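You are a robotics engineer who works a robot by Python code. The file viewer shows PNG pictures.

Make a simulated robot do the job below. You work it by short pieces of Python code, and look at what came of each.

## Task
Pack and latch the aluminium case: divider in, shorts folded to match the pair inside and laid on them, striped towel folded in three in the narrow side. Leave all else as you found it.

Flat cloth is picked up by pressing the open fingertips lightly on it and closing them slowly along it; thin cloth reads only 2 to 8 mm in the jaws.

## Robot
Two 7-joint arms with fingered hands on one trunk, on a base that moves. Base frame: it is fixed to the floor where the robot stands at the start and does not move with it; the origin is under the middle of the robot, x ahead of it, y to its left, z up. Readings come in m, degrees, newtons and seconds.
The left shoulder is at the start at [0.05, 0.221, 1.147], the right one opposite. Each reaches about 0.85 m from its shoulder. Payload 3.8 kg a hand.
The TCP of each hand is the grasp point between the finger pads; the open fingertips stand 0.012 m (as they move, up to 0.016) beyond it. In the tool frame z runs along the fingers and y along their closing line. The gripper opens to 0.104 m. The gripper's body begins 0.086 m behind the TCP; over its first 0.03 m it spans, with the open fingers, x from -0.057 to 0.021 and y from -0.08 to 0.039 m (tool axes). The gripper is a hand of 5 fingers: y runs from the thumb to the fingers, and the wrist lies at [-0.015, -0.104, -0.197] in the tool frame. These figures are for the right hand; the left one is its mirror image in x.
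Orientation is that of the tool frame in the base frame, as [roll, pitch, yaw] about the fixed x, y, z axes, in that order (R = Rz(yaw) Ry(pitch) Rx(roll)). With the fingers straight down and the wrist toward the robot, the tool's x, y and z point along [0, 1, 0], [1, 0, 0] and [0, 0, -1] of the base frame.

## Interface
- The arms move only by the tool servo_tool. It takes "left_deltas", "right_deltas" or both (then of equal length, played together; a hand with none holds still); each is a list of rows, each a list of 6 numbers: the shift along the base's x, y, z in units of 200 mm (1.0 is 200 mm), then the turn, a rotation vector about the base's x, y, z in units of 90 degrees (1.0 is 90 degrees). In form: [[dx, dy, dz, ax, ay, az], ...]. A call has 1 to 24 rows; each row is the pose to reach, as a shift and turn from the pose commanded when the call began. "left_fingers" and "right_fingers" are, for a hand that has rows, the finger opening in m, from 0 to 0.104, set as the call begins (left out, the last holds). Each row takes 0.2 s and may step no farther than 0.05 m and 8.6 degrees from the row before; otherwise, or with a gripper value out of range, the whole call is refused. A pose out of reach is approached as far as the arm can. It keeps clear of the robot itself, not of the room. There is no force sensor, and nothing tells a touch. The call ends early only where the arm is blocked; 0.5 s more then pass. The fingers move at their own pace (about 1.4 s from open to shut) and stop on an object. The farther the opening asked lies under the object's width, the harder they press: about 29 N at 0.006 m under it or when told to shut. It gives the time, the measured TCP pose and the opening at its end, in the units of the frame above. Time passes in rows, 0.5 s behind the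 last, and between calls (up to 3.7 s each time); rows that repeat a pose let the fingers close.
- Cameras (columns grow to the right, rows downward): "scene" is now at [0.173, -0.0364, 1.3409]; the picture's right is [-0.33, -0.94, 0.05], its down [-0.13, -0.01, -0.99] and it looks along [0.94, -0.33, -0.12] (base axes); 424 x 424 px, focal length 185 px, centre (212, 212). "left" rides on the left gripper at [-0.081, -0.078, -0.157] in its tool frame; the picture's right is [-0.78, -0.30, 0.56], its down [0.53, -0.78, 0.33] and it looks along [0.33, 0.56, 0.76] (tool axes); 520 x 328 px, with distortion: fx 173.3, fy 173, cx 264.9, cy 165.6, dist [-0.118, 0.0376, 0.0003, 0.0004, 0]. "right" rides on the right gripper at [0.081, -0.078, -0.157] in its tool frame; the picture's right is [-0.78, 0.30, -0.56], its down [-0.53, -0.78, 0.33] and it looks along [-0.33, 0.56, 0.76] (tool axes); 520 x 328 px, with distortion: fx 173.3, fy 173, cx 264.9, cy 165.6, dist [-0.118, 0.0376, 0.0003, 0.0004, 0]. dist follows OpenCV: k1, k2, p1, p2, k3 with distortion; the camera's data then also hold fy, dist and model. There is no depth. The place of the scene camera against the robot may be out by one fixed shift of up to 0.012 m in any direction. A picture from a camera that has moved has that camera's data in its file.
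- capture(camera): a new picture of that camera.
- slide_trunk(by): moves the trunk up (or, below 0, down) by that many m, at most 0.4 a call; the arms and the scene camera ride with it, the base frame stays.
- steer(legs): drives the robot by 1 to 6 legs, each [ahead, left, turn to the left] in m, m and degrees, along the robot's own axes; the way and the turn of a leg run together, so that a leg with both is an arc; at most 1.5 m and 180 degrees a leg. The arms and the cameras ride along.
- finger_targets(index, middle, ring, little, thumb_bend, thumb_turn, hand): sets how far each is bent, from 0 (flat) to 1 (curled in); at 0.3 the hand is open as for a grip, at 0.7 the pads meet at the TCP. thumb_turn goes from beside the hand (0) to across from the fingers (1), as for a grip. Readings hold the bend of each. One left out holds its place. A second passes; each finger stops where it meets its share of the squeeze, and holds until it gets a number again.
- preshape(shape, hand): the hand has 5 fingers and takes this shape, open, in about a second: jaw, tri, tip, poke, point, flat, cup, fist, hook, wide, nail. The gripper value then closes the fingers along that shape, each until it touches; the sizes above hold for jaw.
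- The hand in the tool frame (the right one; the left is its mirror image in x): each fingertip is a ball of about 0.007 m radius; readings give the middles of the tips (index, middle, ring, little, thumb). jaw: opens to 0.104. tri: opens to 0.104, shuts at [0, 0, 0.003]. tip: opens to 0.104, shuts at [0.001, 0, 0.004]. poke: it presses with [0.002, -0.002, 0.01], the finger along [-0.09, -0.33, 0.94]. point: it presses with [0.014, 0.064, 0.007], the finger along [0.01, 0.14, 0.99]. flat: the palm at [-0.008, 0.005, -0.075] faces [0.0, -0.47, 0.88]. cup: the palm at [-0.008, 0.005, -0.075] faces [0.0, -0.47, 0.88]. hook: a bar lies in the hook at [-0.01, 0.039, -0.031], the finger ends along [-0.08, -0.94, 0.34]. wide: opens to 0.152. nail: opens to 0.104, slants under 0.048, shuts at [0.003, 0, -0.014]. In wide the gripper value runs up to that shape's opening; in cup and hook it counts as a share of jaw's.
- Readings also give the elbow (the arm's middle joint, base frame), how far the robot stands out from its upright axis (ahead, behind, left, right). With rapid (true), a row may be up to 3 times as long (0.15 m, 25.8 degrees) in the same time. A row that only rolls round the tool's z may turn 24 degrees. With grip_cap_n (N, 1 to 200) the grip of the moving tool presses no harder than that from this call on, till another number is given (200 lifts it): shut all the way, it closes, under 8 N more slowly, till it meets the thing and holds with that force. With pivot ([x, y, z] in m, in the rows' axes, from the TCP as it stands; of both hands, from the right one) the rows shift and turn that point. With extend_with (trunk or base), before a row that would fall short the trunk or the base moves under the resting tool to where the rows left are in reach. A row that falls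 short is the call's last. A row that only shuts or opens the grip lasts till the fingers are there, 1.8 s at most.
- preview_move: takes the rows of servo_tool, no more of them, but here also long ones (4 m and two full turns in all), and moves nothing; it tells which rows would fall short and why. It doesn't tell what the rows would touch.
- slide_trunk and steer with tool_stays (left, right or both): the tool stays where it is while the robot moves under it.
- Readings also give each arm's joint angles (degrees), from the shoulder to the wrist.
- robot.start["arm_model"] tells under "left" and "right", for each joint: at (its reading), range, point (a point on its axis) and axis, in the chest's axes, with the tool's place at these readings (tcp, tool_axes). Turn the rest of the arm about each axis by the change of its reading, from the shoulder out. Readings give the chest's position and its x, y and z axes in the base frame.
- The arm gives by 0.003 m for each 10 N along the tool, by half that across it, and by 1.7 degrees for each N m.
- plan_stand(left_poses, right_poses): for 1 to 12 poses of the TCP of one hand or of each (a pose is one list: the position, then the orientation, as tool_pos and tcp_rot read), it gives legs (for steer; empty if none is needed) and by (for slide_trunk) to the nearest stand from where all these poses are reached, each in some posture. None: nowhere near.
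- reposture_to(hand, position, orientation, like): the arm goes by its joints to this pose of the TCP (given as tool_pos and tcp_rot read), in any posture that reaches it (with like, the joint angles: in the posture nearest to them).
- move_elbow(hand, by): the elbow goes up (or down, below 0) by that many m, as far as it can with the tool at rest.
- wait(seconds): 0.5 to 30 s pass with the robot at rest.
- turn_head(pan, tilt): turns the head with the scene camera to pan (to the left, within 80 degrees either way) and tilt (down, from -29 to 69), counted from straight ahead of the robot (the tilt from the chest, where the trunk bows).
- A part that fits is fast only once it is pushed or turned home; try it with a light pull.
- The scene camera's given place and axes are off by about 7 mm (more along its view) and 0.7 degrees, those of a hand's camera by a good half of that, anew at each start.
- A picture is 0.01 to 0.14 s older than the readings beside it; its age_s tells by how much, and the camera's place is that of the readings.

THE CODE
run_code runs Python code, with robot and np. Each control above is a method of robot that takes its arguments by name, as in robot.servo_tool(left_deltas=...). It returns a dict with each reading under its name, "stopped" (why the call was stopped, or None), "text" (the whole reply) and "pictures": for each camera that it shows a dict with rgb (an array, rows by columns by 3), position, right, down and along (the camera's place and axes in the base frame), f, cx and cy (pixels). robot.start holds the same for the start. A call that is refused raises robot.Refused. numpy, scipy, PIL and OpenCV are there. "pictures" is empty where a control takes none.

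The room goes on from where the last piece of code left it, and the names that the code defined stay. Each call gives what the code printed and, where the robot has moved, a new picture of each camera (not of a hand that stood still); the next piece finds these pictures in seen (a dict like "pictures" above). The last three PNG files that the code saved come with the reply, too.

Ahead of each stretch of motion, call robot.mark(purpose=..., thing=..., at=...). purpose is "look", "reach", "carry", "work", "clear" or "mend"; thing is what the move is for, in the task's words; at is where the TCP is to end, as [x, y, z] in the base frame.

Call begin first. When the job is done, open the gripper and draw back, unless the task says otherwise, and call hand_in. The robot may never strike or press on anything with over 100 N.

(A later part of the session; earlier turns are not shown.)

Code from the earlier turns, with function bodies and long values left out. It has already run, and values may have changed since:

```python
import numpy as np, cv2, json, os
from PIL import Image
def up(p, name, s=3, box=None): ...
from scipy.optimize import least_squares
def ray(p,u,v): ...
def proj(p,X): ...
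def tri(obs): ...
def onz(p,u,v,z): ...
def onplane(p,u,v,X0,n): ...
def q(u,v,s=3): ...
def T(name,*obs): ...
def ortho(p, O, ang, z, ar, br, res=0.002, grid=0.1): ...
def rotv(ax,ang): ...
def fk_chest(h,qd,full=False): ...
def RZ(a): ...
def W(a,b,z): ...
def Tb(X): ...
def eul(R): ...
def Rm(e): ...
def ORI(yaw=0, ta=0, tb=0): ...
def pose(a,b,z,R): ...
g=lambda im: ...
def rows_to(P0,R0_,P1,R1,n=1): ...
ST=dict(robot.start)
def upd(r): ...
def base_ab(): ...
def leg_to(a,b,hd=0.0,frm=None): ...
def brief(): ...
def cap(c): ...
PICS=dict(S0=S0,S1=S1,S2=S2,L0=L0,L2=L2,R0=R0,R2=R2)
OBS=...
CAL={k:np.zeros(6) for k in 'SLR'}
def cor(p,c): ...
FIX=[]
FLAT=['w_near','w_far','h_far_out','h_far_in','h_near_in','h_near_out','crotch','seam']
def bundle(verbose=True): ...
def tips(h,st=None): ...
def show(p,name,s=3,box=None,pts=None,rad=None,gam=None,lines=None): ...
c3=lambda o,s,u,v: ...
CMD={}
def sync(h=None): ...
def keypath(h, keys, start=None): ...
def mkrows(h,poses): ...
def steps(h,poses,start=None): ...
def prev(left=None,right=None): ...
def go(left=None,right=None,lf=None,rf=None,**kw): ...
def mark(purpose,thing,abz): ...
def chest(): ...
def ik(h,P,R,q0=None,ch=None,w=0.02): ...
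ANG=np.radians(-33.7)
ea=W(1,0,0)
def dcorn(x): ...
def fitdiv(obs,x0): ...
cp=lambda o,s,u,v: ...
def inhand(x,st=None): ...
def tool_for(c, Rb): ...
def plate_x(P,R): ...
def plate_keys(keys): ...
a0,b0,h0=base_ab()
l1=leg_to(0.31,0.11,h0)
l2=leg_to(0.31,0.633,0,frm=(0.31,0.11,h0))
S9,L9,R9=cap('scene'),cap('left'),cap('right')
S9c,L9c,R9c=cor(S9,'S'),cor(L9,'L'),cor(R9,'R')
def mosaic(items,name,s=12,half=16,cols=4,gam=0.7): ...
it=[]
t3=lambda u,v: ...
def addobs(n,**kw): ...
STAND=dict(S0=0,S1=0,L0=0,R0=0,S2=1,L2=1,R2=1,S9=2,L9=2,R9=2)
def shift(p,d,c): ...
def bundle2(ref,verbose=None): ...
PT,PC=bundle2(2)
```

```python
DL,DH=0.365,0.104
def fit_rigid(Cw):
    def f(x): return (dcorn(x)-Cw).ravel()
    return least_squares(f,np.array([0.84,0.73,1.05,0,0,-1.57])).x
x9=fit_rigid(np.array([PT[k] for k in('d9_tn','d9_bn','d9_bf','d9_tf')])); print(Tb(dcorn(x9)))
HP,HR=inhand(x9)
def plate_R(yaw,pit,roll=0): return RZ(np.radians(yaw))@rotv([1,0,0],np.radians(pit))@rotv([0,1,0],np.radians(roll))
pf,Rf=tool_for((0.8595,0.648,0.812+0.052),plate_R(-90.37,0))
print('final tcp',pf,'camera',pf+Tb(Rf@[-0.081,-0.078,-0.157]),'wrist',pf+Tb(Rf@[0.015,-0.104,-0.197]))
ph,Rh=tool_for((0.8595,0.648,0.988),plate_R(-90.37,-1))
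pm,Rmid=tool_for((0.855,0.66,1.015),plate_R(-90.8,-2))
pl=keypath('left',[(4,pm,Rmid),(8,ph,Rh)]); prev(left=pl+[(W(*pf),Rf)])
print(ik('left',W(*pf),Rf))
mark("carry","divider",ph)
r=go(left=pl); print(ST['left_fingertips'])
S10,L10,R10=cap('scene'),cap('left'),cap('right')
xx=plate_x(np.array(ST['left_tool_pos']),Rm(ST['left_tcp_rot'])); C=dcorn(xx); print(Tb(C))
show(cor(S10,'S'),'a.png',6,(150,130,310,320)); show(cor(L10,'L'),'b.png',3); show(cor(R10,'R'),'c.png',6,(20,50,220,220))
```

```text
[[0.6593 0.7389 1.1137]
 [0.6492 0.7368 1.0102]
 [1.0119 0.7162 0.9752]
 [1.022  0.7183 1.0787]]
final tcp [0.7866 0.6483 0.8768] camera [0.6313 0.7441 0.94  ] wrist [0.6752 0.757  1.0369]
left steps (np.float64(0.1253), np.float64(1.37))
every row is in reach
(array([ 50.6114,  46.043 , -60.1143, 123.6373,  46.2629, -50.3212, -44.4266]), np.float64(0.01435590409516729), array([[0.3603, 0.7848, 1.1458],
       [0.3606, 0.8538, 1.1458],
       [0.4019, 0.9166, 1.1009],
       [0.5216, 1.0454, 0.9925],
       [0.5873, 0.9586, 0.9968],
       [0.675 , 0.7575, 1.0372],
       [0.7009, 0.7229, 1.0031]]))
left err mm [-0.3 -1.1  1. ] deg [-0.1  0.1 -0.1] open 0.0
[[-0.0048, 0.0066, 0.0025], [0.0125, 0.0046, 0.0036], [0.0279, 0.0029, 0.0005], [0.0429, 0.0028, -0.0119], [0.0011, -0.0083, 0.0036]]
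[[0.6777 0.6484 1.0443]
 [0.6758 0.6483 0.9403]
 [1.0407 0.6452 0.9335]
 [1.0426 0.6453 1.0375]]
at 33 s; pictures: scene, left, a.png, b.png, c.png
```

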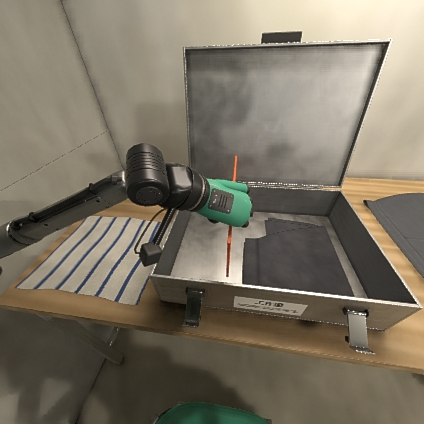

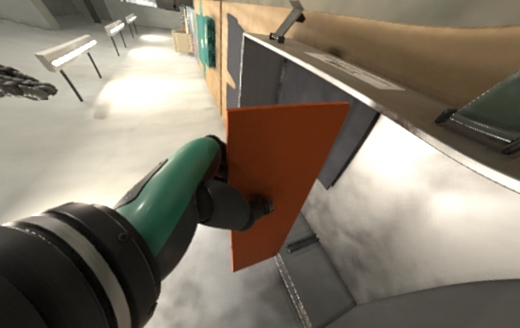

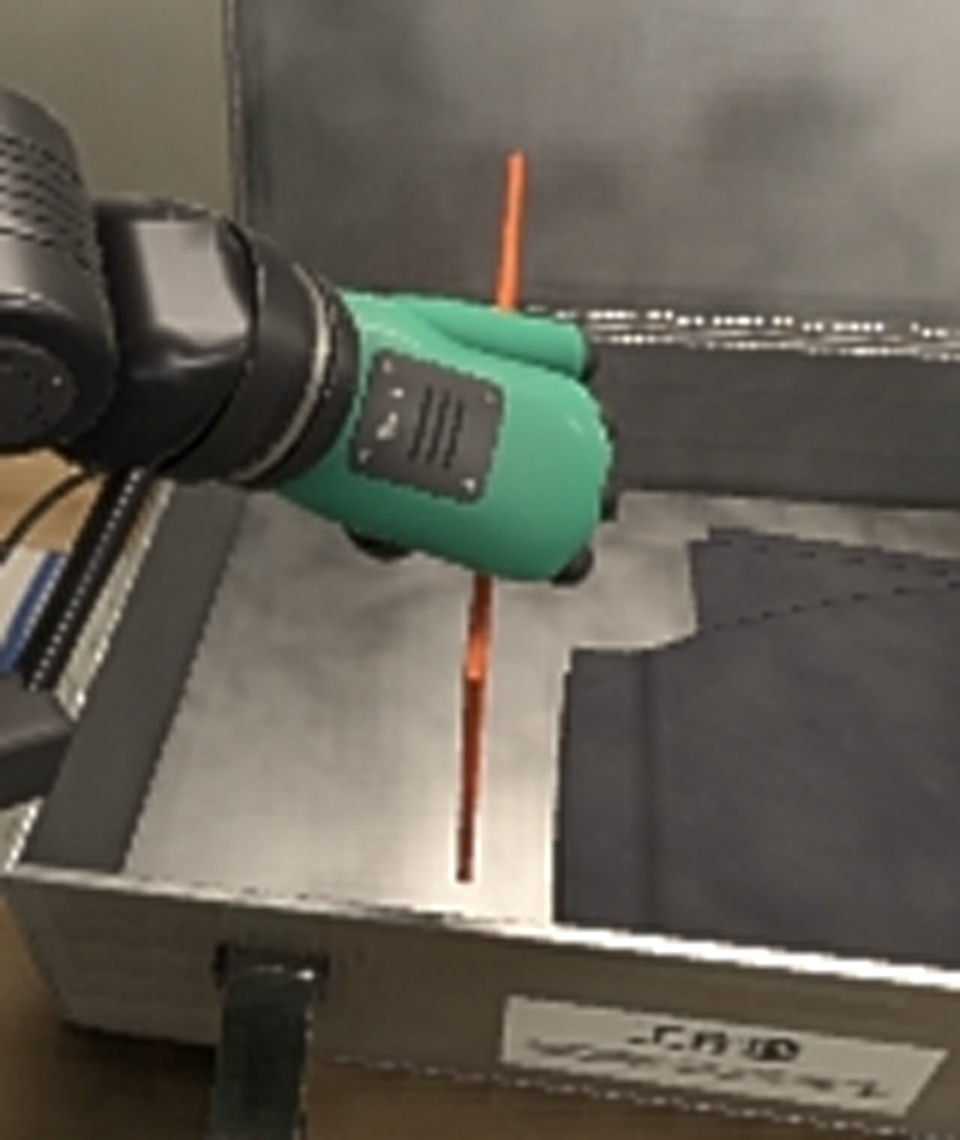

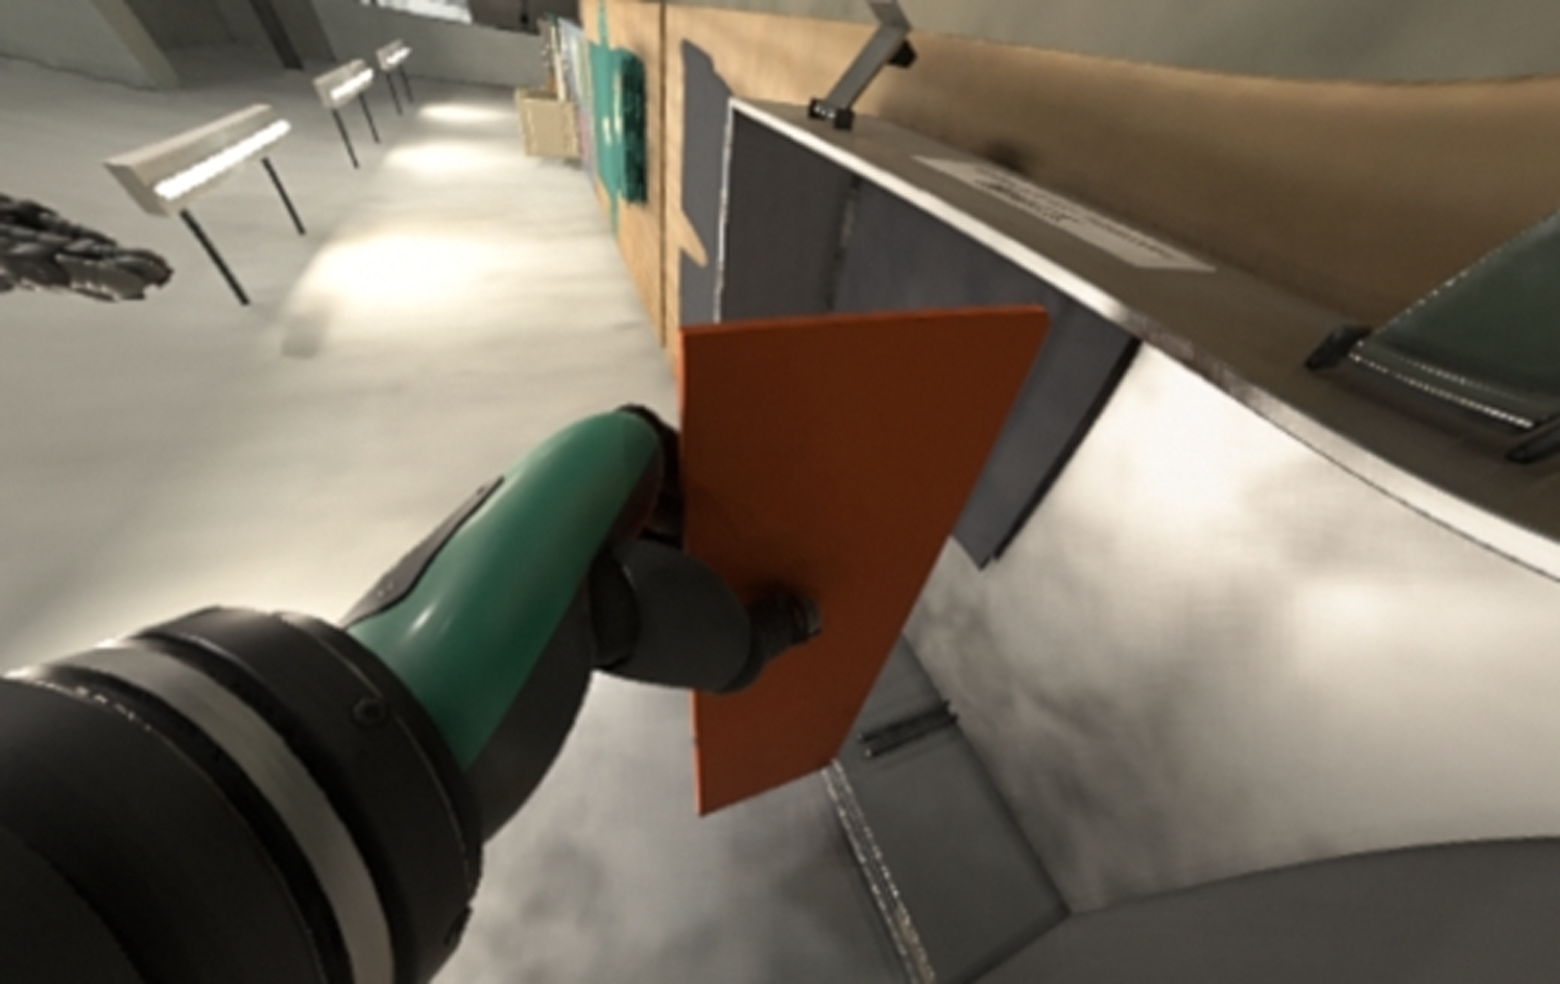

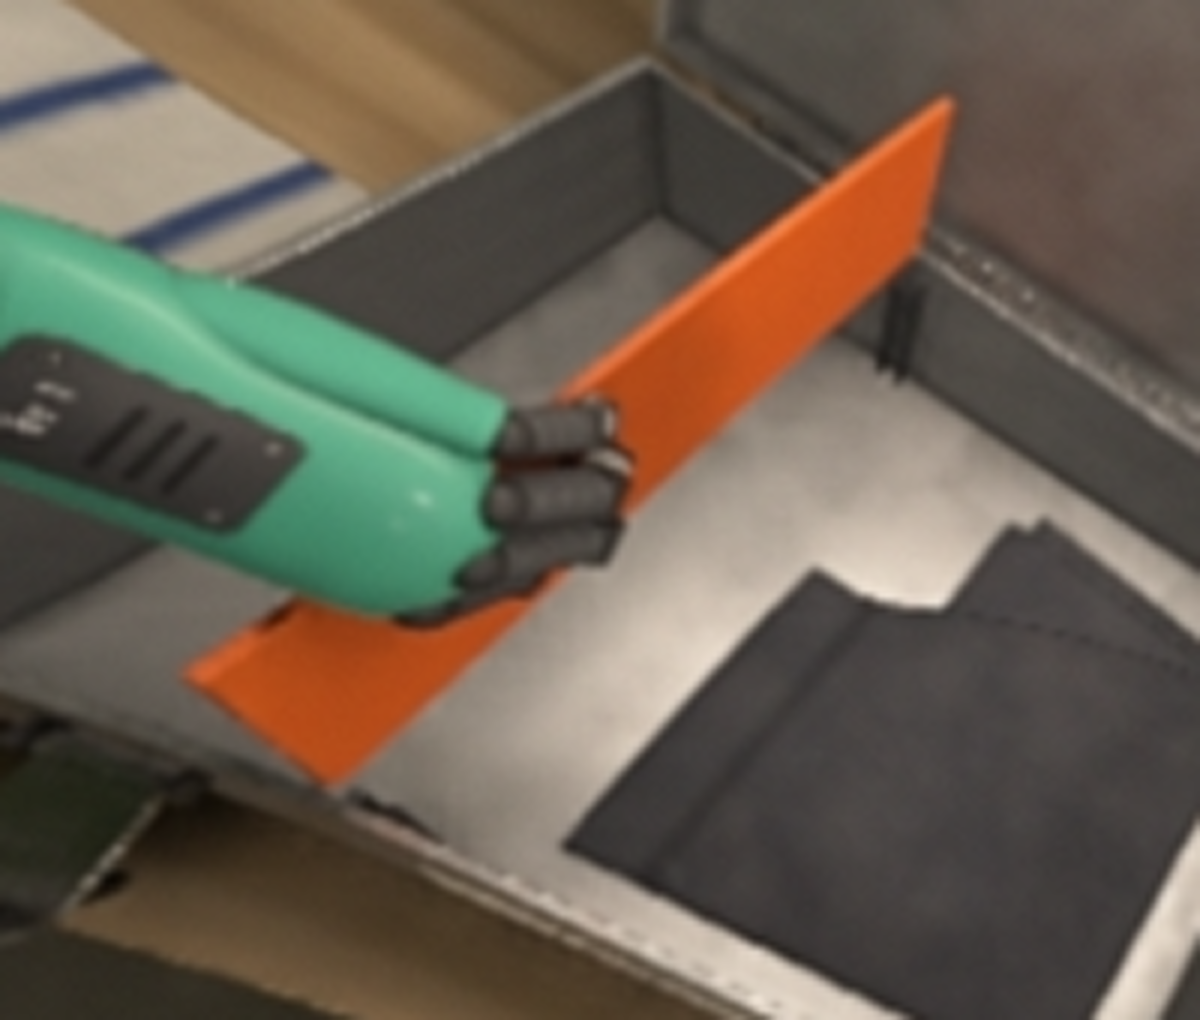

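```python
PICS.update(S10=S10,L10=L10,R10=R10); STAND.update(S10=2,L10=2,R10=2)
cs=lambda u,v:cp((150,130),6,u,v); cr=lambda u,v:cp((20,50),6,u,v)
addobs('d10_tf',S10=cs(516,152),R10=cr(950,96),L10=q(700,815))
addobs('d10_bf',R10=cr(921,248),L10=q(835,761))
addobs('d10_tn',S10=cs(476,678),R10=cr(186,677),L10=q(680,328))
addobs('d10_bn',S10=cs(465,881),R10=cr(331,783),L10=q(1046,308))
addobs('slot_top',L10=q(864,746),R10=cr(908,288)); addobs('slot_bot',L10=q(951,709),R10=cr(892,378))
addobs('c_frt',L10=q(731,97),S10=(423,307.6),R10=(212.4,248.6)); addobs('c_blt',R10=cr(648,58)); addobs('c_flt',S10=(149.8,275.8))
addobs('c_brt',S10=(341.3,189.6),R10=(256.5,148.5))
OBS['p_wfar'].update(S10=(735,714),R10=t3(*cr(816,567)),L10=(982,568))
OBS['p_wnear'].update(R10=t3(*cr(564,848)))
addobs('floor_bl',R10=cr(662,216),L10=q(1070,912),L9=q(1017,798)); OBS['floor_bl'].update(S2=(130,627),L0=(800,220),R0=(662,132))
OBS['lid_tr'].update(S10=(1176,118),R10=(1016,205)); OBS['lid_tl'].update(S10=(551,141))
PT,PC=bundle2(2,[k for k in OBS if k[0] in 'dcsf' and not k.startswith('d9')])
# rim edges of the front wall next to the divider
for nm,pts in (('L10',[q(1105,318),q(1112,299),q(1240,398),q(1260,372)]),('R10',[cr(500,872),cr(492,890)]),('S10',[cs(450,910),cs(449,926)])):
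    print(nm,[Tb(onz(PC[nm],*uv,0.9235)) for uv in pts])
print('near slot',Tb(onz(PC['R10'],*cr(352,790),0.898)),Tb(onz(PC['R10'],*cr(372,800),0.898)),Tb(onz(PC['R10'],*cr(440,840),0.813)))
```

```text
S [-0.5292 -0.2065  0.2036] [ 0.0039 -0.0043  0.0004]
L [ 0.0311  0.1781 -0.2183] [ 0.0015  0.0004 -0.0024]
R [ 0.15   -0.007   0.3903] [-0.0014  0.0015 -0.0012]
cloth z 0.8089354411318218 cost 75.78857093655134 stands [[-0.     -0.0002  0.0011]
 [-0.0013  0.0038 -0.0003]
 [ 0.     -0.      0.    ]]
crotch [ 0.9602 -0.1649  0.8085] S0:0.7 S1:1.3 S2:0.3 L2:1.4 R2:0.3
seam [0.9622 0.0808 0.8092] S2:0.4 L2:0.9 R2:0.5 L0:0.5
div_tr [1.1666 0.1661 0.9143] S0:0.5 S1:0.6 R0:0.5 S2:0.3 L2:0.3 R2:0.4
div_br [1.1676 0.1667 0.8117] S0:0.1 S1:0.0 R0:1.1 L0:0.1 S2:0.2 L2:0.0 R2:0.1
c_frt [0.6669 0.2969 0.9263] S0:0.9 L0:0.1 R0:0.2 S1:0.4 S2:0.4 L2:0.7 S9:0.2 R9:0.3 L9:0.1 L10:0.2 S10:0.2 R10:0.3
c_flt [0.6717 0.8131 0.9194] S0:1.0 L0:0.8 R0:0.5 S1:0.3 S9:0.1 L9:0.1 S10:0.2
c_blt [1.0492 0.8111 0.9223] S0:0.8 L0:0.8 R0:0.6 S1:0.5 S2:0.3 L9:0.2 R10:0.2
c_brt [1.0449 0.2955 0.9253] S0:0.8 L0:0.9 R0:1.9 S1:1.2 S2:0.1 L2:0.2 R2:0.4 S9:0.4 R9:0.6 S10:0.3 R10:0.6
c_frb [0.6664 0.2963 0.8094] S0:0.6 L0:0.5 R0:0.9 S1:0.4 S2:0.6 L2:0.8
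c_brb [1.0416 0.2936 0.8056] S0:0.2 S1:0.1 S2:0.4 R2:0.1 L2:0.1
slot_top [1.0376 0.6453 0.9001] S0:0.3 L0:0.3 R0:0.3 S1:0.1 S2:0.6 S9:0.5 R9:0.2 L10:0.6 R10:0.4
slot_bot [1.0361 0.6455 0.8149] S0:0.1 L0:1.3 R0:0.8 S1:0.1 S2:0.2 L9:0.6 S9:0.3 R9:0.3 L10:0.4 R10:0.7
d10_tf [1.0411 0.6487 1.0366] S10:0.4 R10:0.4 L10:0.3
d10_bf [1.0433 0.6464 0.9272] R10:0.4 L10:0.2
d10_tn [0.6771 0.6484 1.0451] S10:0.6 R10:0.2 L10:0.2
d10_bn [0.6758 0.6471 0.9424] S10:0.3 R10:0.1 L10:0.1
floor_bl [1.0367 0.8015 0.8197] R10:0.2 L10:1.4 L9:5.1 S2:0.4 L0:0.5 R0:0.7
L10 [array([0.6758, 0.6533, 0.9235]), array([0.6703, 0.6524, 0.9235]), array([0.6747, 0.6965, 0.9235]), array([0.6677, 0.6963, 0.9235])]
R10 [array([0.6736, 0.5922, 0.9235]), array([0.6668, 0.5901, 0.9235])]
S10 [array([0.6759, 0.6521, 0.9235]), array([0.6701, 0.652 , 0.9235])]
near slot [0.6805 0.6574 0.898 ] [0.6801 0.6502 0.898 ] [0.6844 0.6494 0.813 ]
at 33 s; pictures: none, as the robot has not moved
```

```python
def platefit(tag,x0):
    obs=[(PC[k],i,q(*uv)) for i,n in enumerate(('tn','bn','bf','tf')) for k,uv in OBS[tag+'_'+n].items()]
    return fitdiv(obs,x0)
x10=platefit('d10',xx); print(Tb(dcorn(x10)))
Sx=PC['S10']
print('slot',Tb(onplane(Sx,234.2,191.8,W(1.04,0,0),ea)),Tb(onplane(Sx,*q(701,632),W(1.04,0,0),ea)))
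# centre line of the orange strip, row by row
im=S10['rgb'].astype(float); org=np.clip(im[...,0]-(im[...,1]+im[...,2])/2-25,0,None)
for v in (157,162,168,176,230,236,241,248,256,265,273):
    w_=org[v,222:243]; u=(w_*np.arange(222,243)).sum()/w_.sum()
    if v<243: X=onplane(Sx,u,v,W(0.86,0,1.041),[0,0,1])
    else: X=onplane(Sx,u,v,W(0.677,0,0),ea)
    print(v,round(u,2),Tb(X),'width px',round(w_.sum()/w_.max(),1))
print(Tb(Sx['position']))
show(PC['L10'],'a.png',10,(250,215,340,290),gam=0.7)
```

```text
res [-0.4 -0.6  0.7 -0.4 -0.2  0.6  0.4  0.9 -0.   0.5  0.8 -0.9 -0.5 -0.2 -1.5  0.7  0.4 -0.2  0.3  0.5  0.4  0.3]
[[0.6777 0.6482 1.0452]
 [0.675  0.6467 0.9413]
 [1.0399 0.6469 0.9319]
 [1.0426 0.6485 1.0359]]
slot [1.04   0.6467 0.8973] [1.04   0.6454 0.8097]
157 235.48 [1.0139 0.6494 1.041 ] width px 2.9
162 235.26 [0.9801 0.6487 1.041 ] width px 2.9
168 234.62 [0.9433 0.649  1.041 ] width px 3.0
176 234.12 [0.8999 0.6485 1.041 ] width px 3.1
230 229.8 [0.709  0.6479 1.041 ] width px 2.7
236 229.29 [0.6947 0.6479 1.041 ] width px 3.3
241 228.85 [0.6835 0.6479 1.041 ] width px 3.4
248 228.76 [0.677  0.6473 1.0308] width px 3.2
256 228.13 [0.677  0.6477 1.0085] width px 2.9
265 227.75 [0.677  0.6475 0.981 ] width px 3.1
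273 227.07 [0.677  0.6479 0.9537] width px 2.3
[0.479  0.643  1.2795]
at 33 s; pictures: a.png
```

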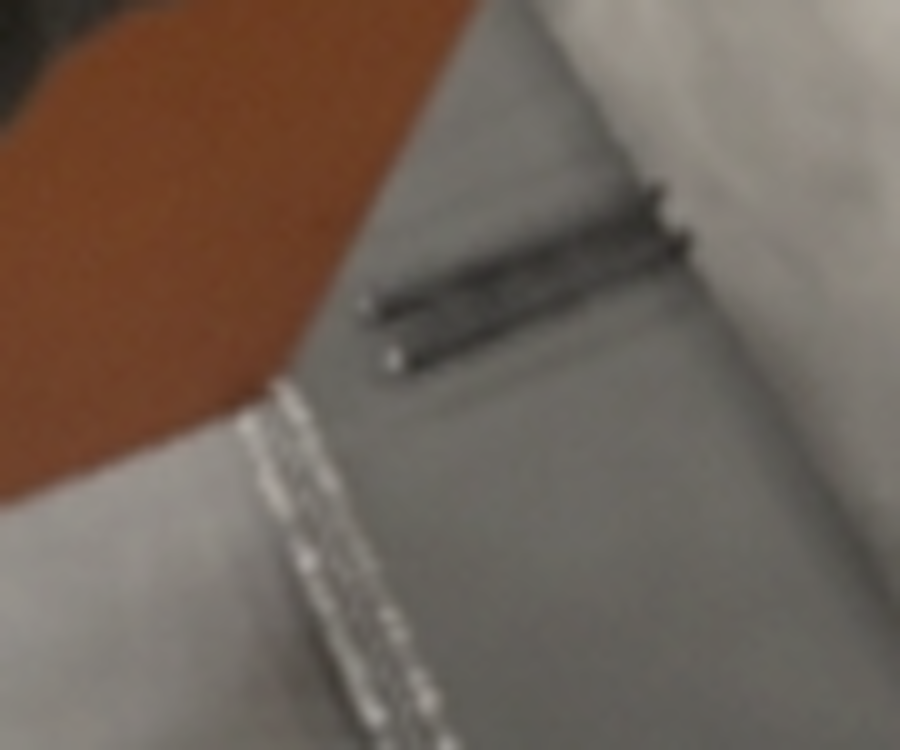

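```python
def nudge(da,db,dz,yaw=0,pit=0,c=None,roll=0):
    # turn about the plate's centre c; pit>0 lifts the far end
    P,R=CMD['left']; dR=RZ(ANG)@RZ(np.radians(yaw))@rotv([0,1,0],-np.radians(pit))@rotv([1,0,0],np.radians(roll))@RZ(-ANG)
    cw=W(*c); return Tb(cw+dR@(P-cw))+np.array([da,db,dz]),dR@R
c10=x10[:3].copy()
pA,RA=nudge(0.002,-0.0008,-0.007,-0.6,0.6,c10); pB,RB=nudge(0.002,-0.0008,-0.026,-0.6,0.6,c10)
mark("carry","divider",pB)
r=go(left=keypath('left',[(2,pA,RA),(6,pB,RB)])); print(ST['left_fingertips'])
S11,L11,R11=cap('scene'),cap('left'),cap('right')
show(cor(S11,'S'),'a.png',6,(150,130,310,320)); show(cor(L11,'L'),'b.png',3,gam=0.7); show(cor(R11,'R'),'c.png',6,(20,50,220,220))
```

```text
left err mm [-0.5 -1.1 -0.7] deg [0.3 0.1 0.1] open 0.0
[[-0.0048, 0.0066, 0.0025], [0.0107, 0.0052, 0.0038], [0.0279, 0.0029, 0.0005], [0.0429, 0.0028, -0.0119], [0.0011, -0.0083, 0.0036]]
at 34 s; pictures: scene, left, a.png, b.png, c.png
```

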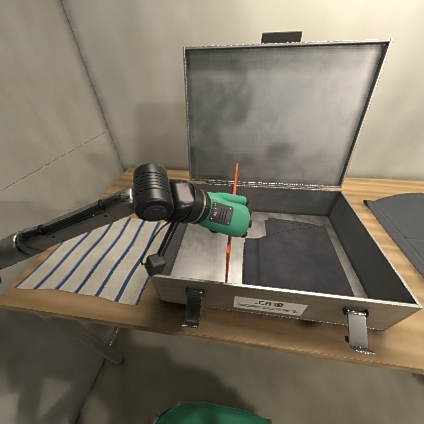

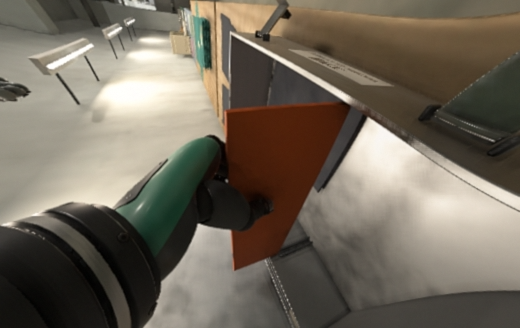

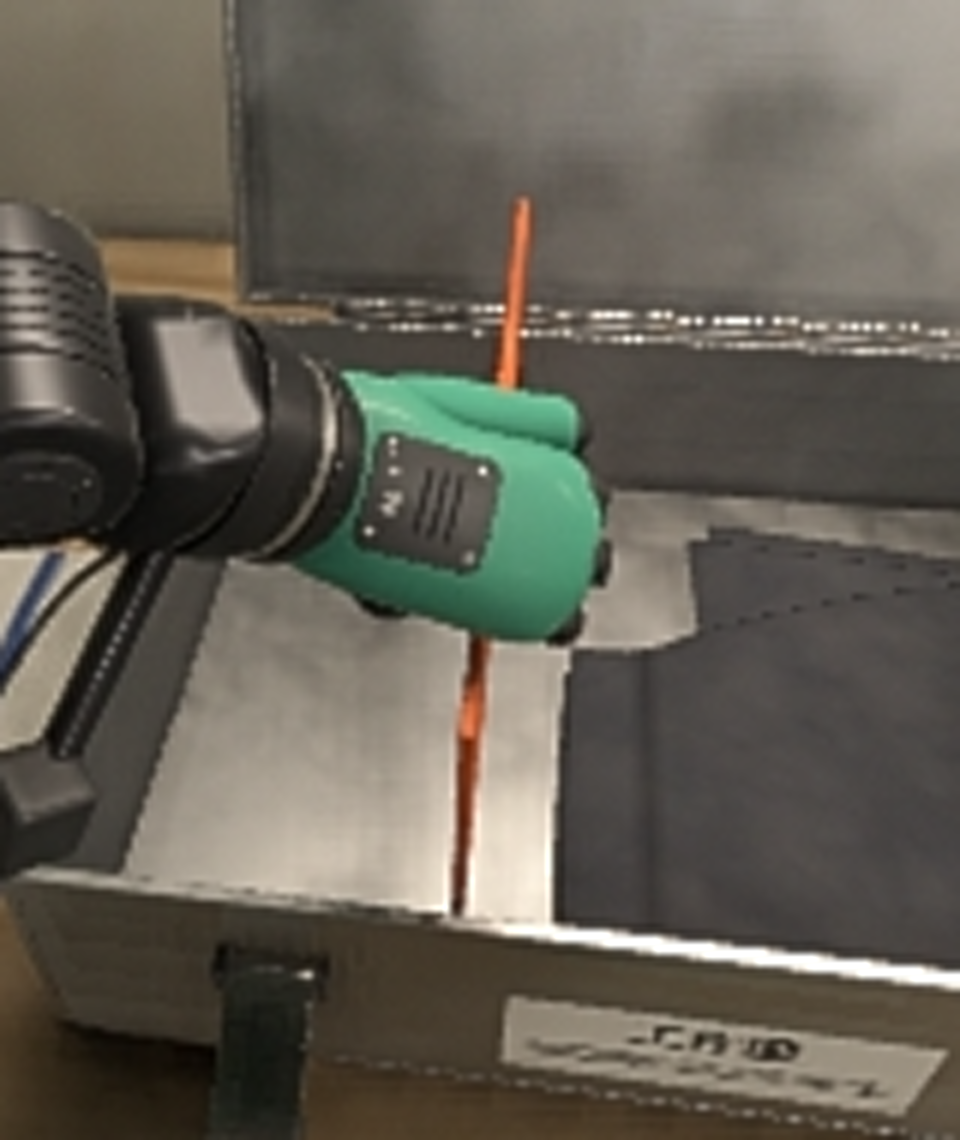

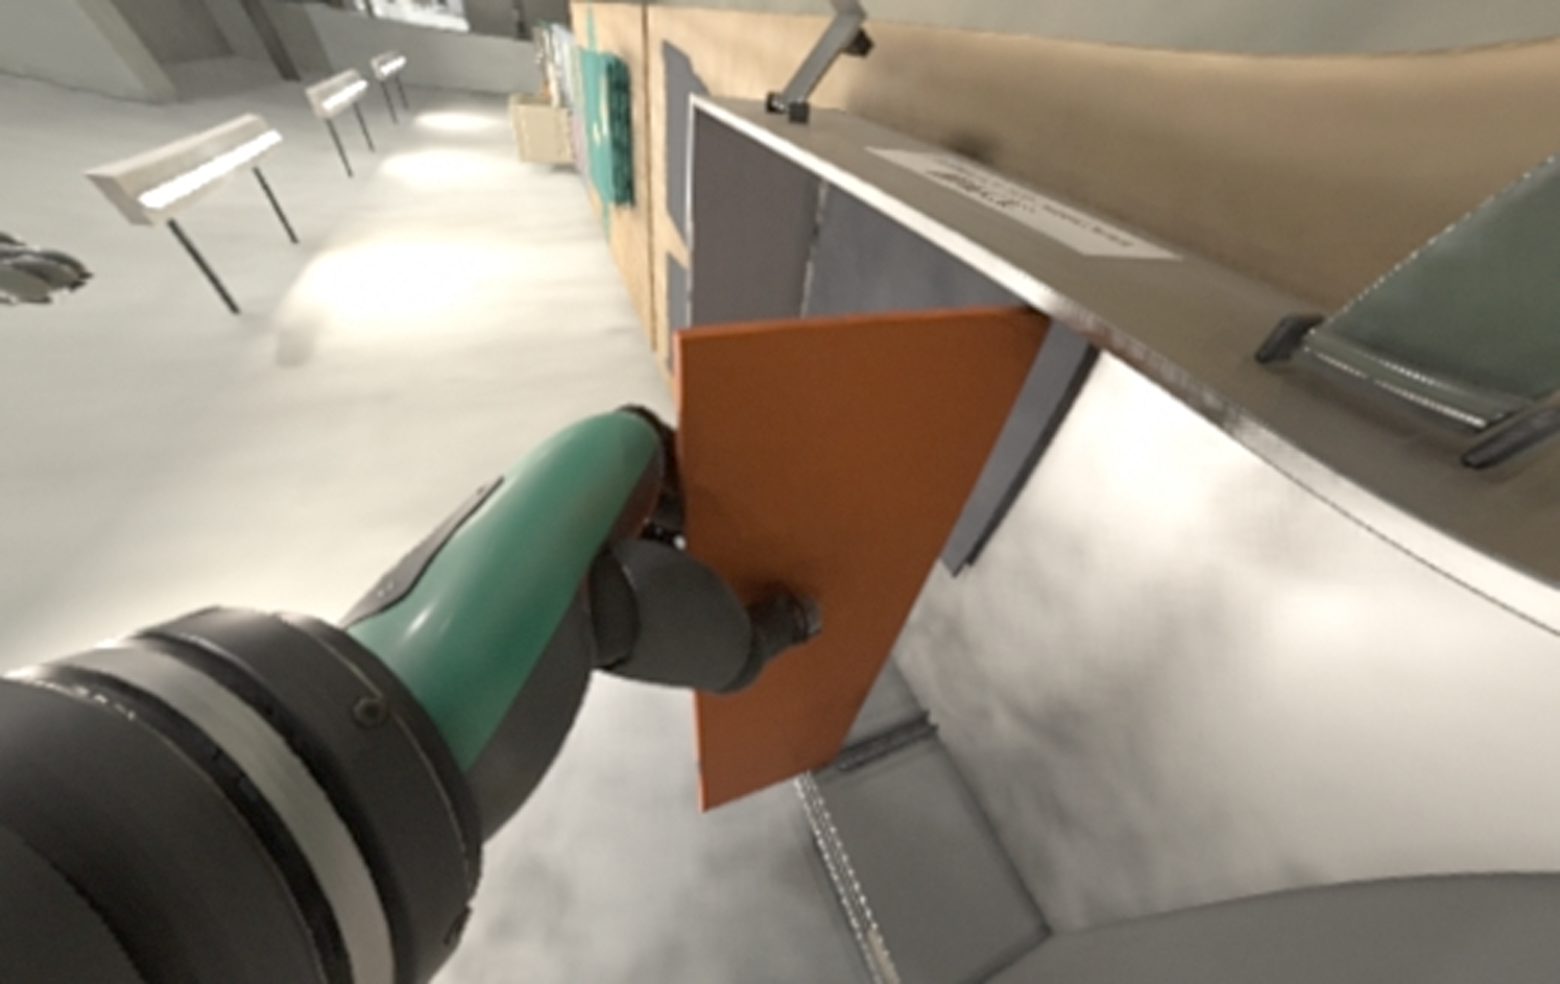

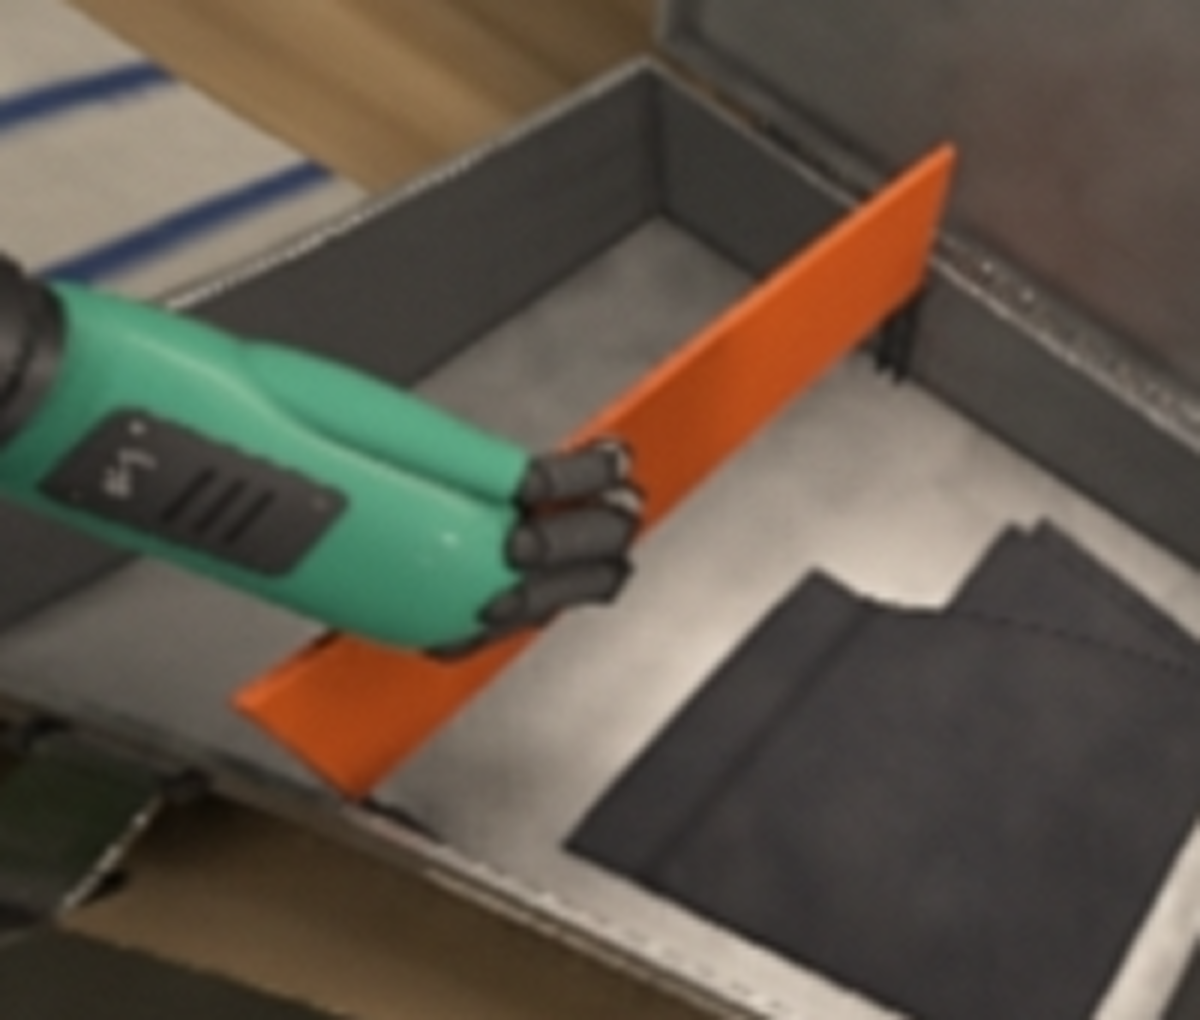

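```python
def samepose(ref,p): 
    o=dict(PC[ref]); o['rgb']=p['rgb']; return o
def strip(p,vs,ztop,vsplit):
    im=p['rgb'].astype(float); org=np.clip(im[...,0]-(im[...,1]+im[...,2])/2-20,0,None)
    for v in vs:
        w_=org[v,220:243]
        if w_.sum()<20: continue
        u=(w_*np.arange(220,243)).sum()/w_.sum()
        X=onplane(p,u,v,W(0.86,0,ztop),[0,0,1]) if v<vsplit else onplane(p,u,v,W(0.677,0,0),ea)
        print(v,round(u,2),Tb(X))
print(S11['position']-S10['position'],S11['along']-S10['along'])
strip(samepose('S10',S11),(165,168,172,178,186,192,238,244,250,256,264,272,279),1.014,253)
show(S11,'a.png',16,(215,155,255,215),gam=0.7); show(L11,'b.png',12,(255,215,335,280),gam=0.6); show(R11,'c.png',14,(50,150,110,200),gam=0.7)
```

```text
[ 0.     -0.0001  0.    ] [0.     0.0001 0.    ]
165 236.6 [1.0162 0.6444 1.014 ]
168 236.49 [0.9964 0.6441 1.014 ]
172 236.03 [0.9713 0.6446 1.014 ]
178 235.48 [0.9368 0.6449 1.014 ]
186 234.6 [0.8956 0.6456 1.014 ]
192 234.17 [0.8678 0.6456 1.014 ]
238 230.02 [0.7143 0.6468 1.014 ]
244 228.81 [0.6995 0.6481 1.014 ]
250 228.09 [0.6858 0.6485 1.014 ]
256 227.88 [0.677  0.6481 1.0085]
264 228.07 [0.677  0.647  0.9843]
272 227.14 [0.677  0.6479 0.9572]
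279 227.61 [0.677  0.6462 0.9317]
at 34 s; pictures: a.png, b.png, c.png
```

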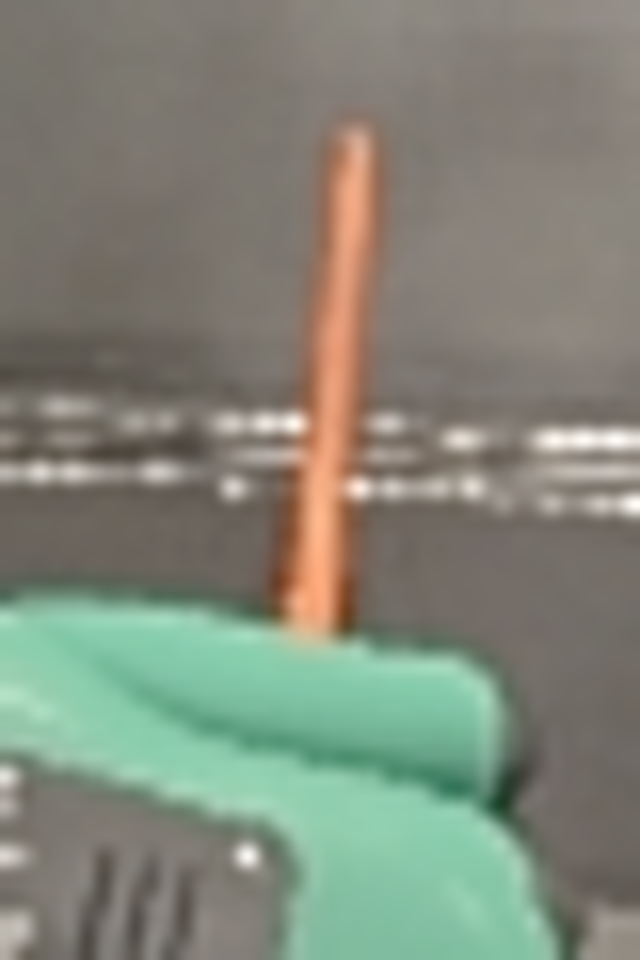

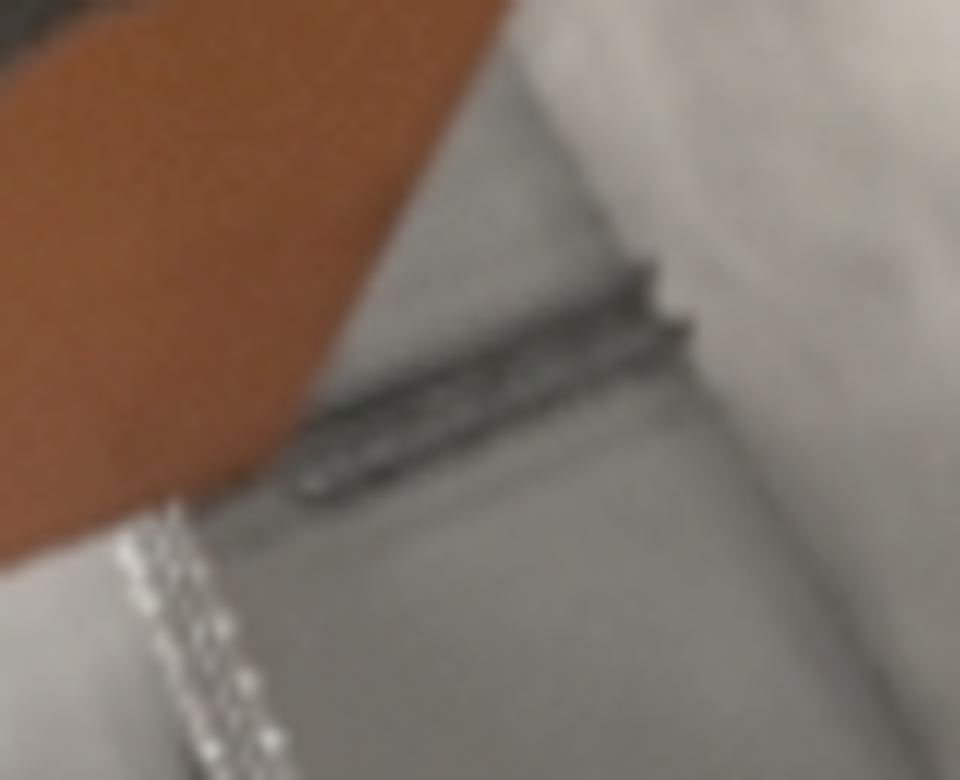

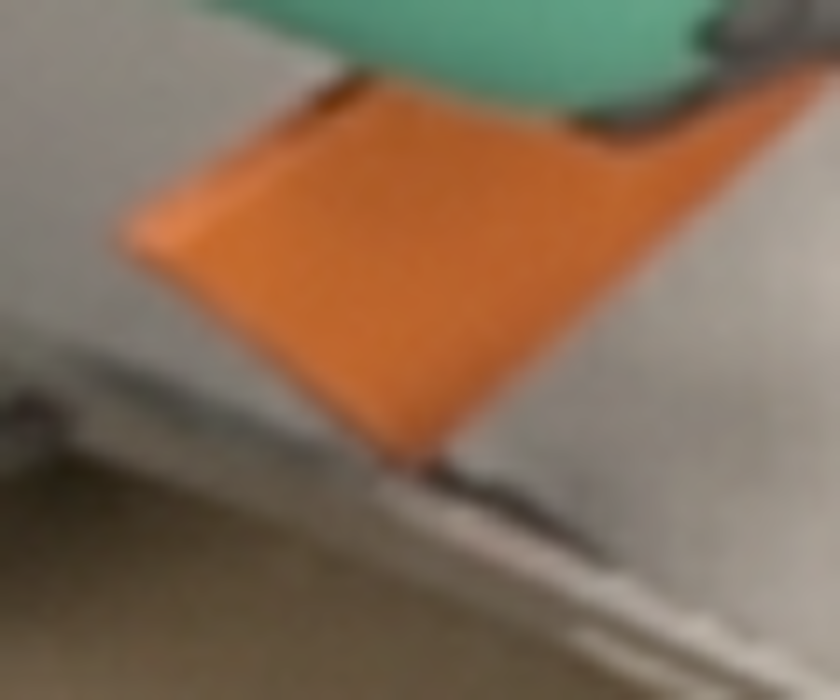

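```python
c11=np.array([0.86,0.646,0.962])
pA,RA=nudge(0,0.0022,-0.001,0.15,0,c11); pB,RB=nudge(0,0.0022,-0.032,0.15,0,c11)
mark("carry","divider",pB)
r=go(left=keypath('left',[(2,pA,RA),(7,pB,RB)])); print(ST['left_fingertips'])
S12,L12,R12=cap('scene'),cap('left'),cap('right')
strip(samepose('S10',S12),(174,178,186,192,198,250,256,264,272,279),0.982,262)
show(L12,'b.png',3,gam=0.7); show(R12,'c.png',6,(20,50,220,220)); show(L12,'a.png',12,(255,215,335,280),gam=0.6)
```

```text
left err mm [ 0.7 -1.8 10.6] deg [-0.1 -0.7  0. ] open 0.0
[[-0.0032, 0.0049, 0.0026], [0.012, 0.0052, 0.0033], [0.0279, 0.0029, 0.0005], [0.0429, 0.0028, -0.0119], [0.0018, -0.0082, 0.0035]]
174 235.25 [1.0172 0.6468 0.982 ]
178 234.67 [0.9918 0.6476 0.982 ]
186 234.02 [0.9456 0.6477 0.982 ]
192 233.43 [0.9144 0.6479 0.982 ]
198 232.76 [0.8858 0.6484 0.982 ]
250 227.71 [0.7106 0.6499 0.982 ]
256 227.52 [0.6962 0.6493 0.982 ]
264 227.92 [0.677  0.6472 0.9842]
272 226.89 [0.677  0.6484 0.9571]
279 231.16 [0.677  0.6391 0.9332]
at 36 s; pictures: scene, left, b.png, c.png, a.png
```

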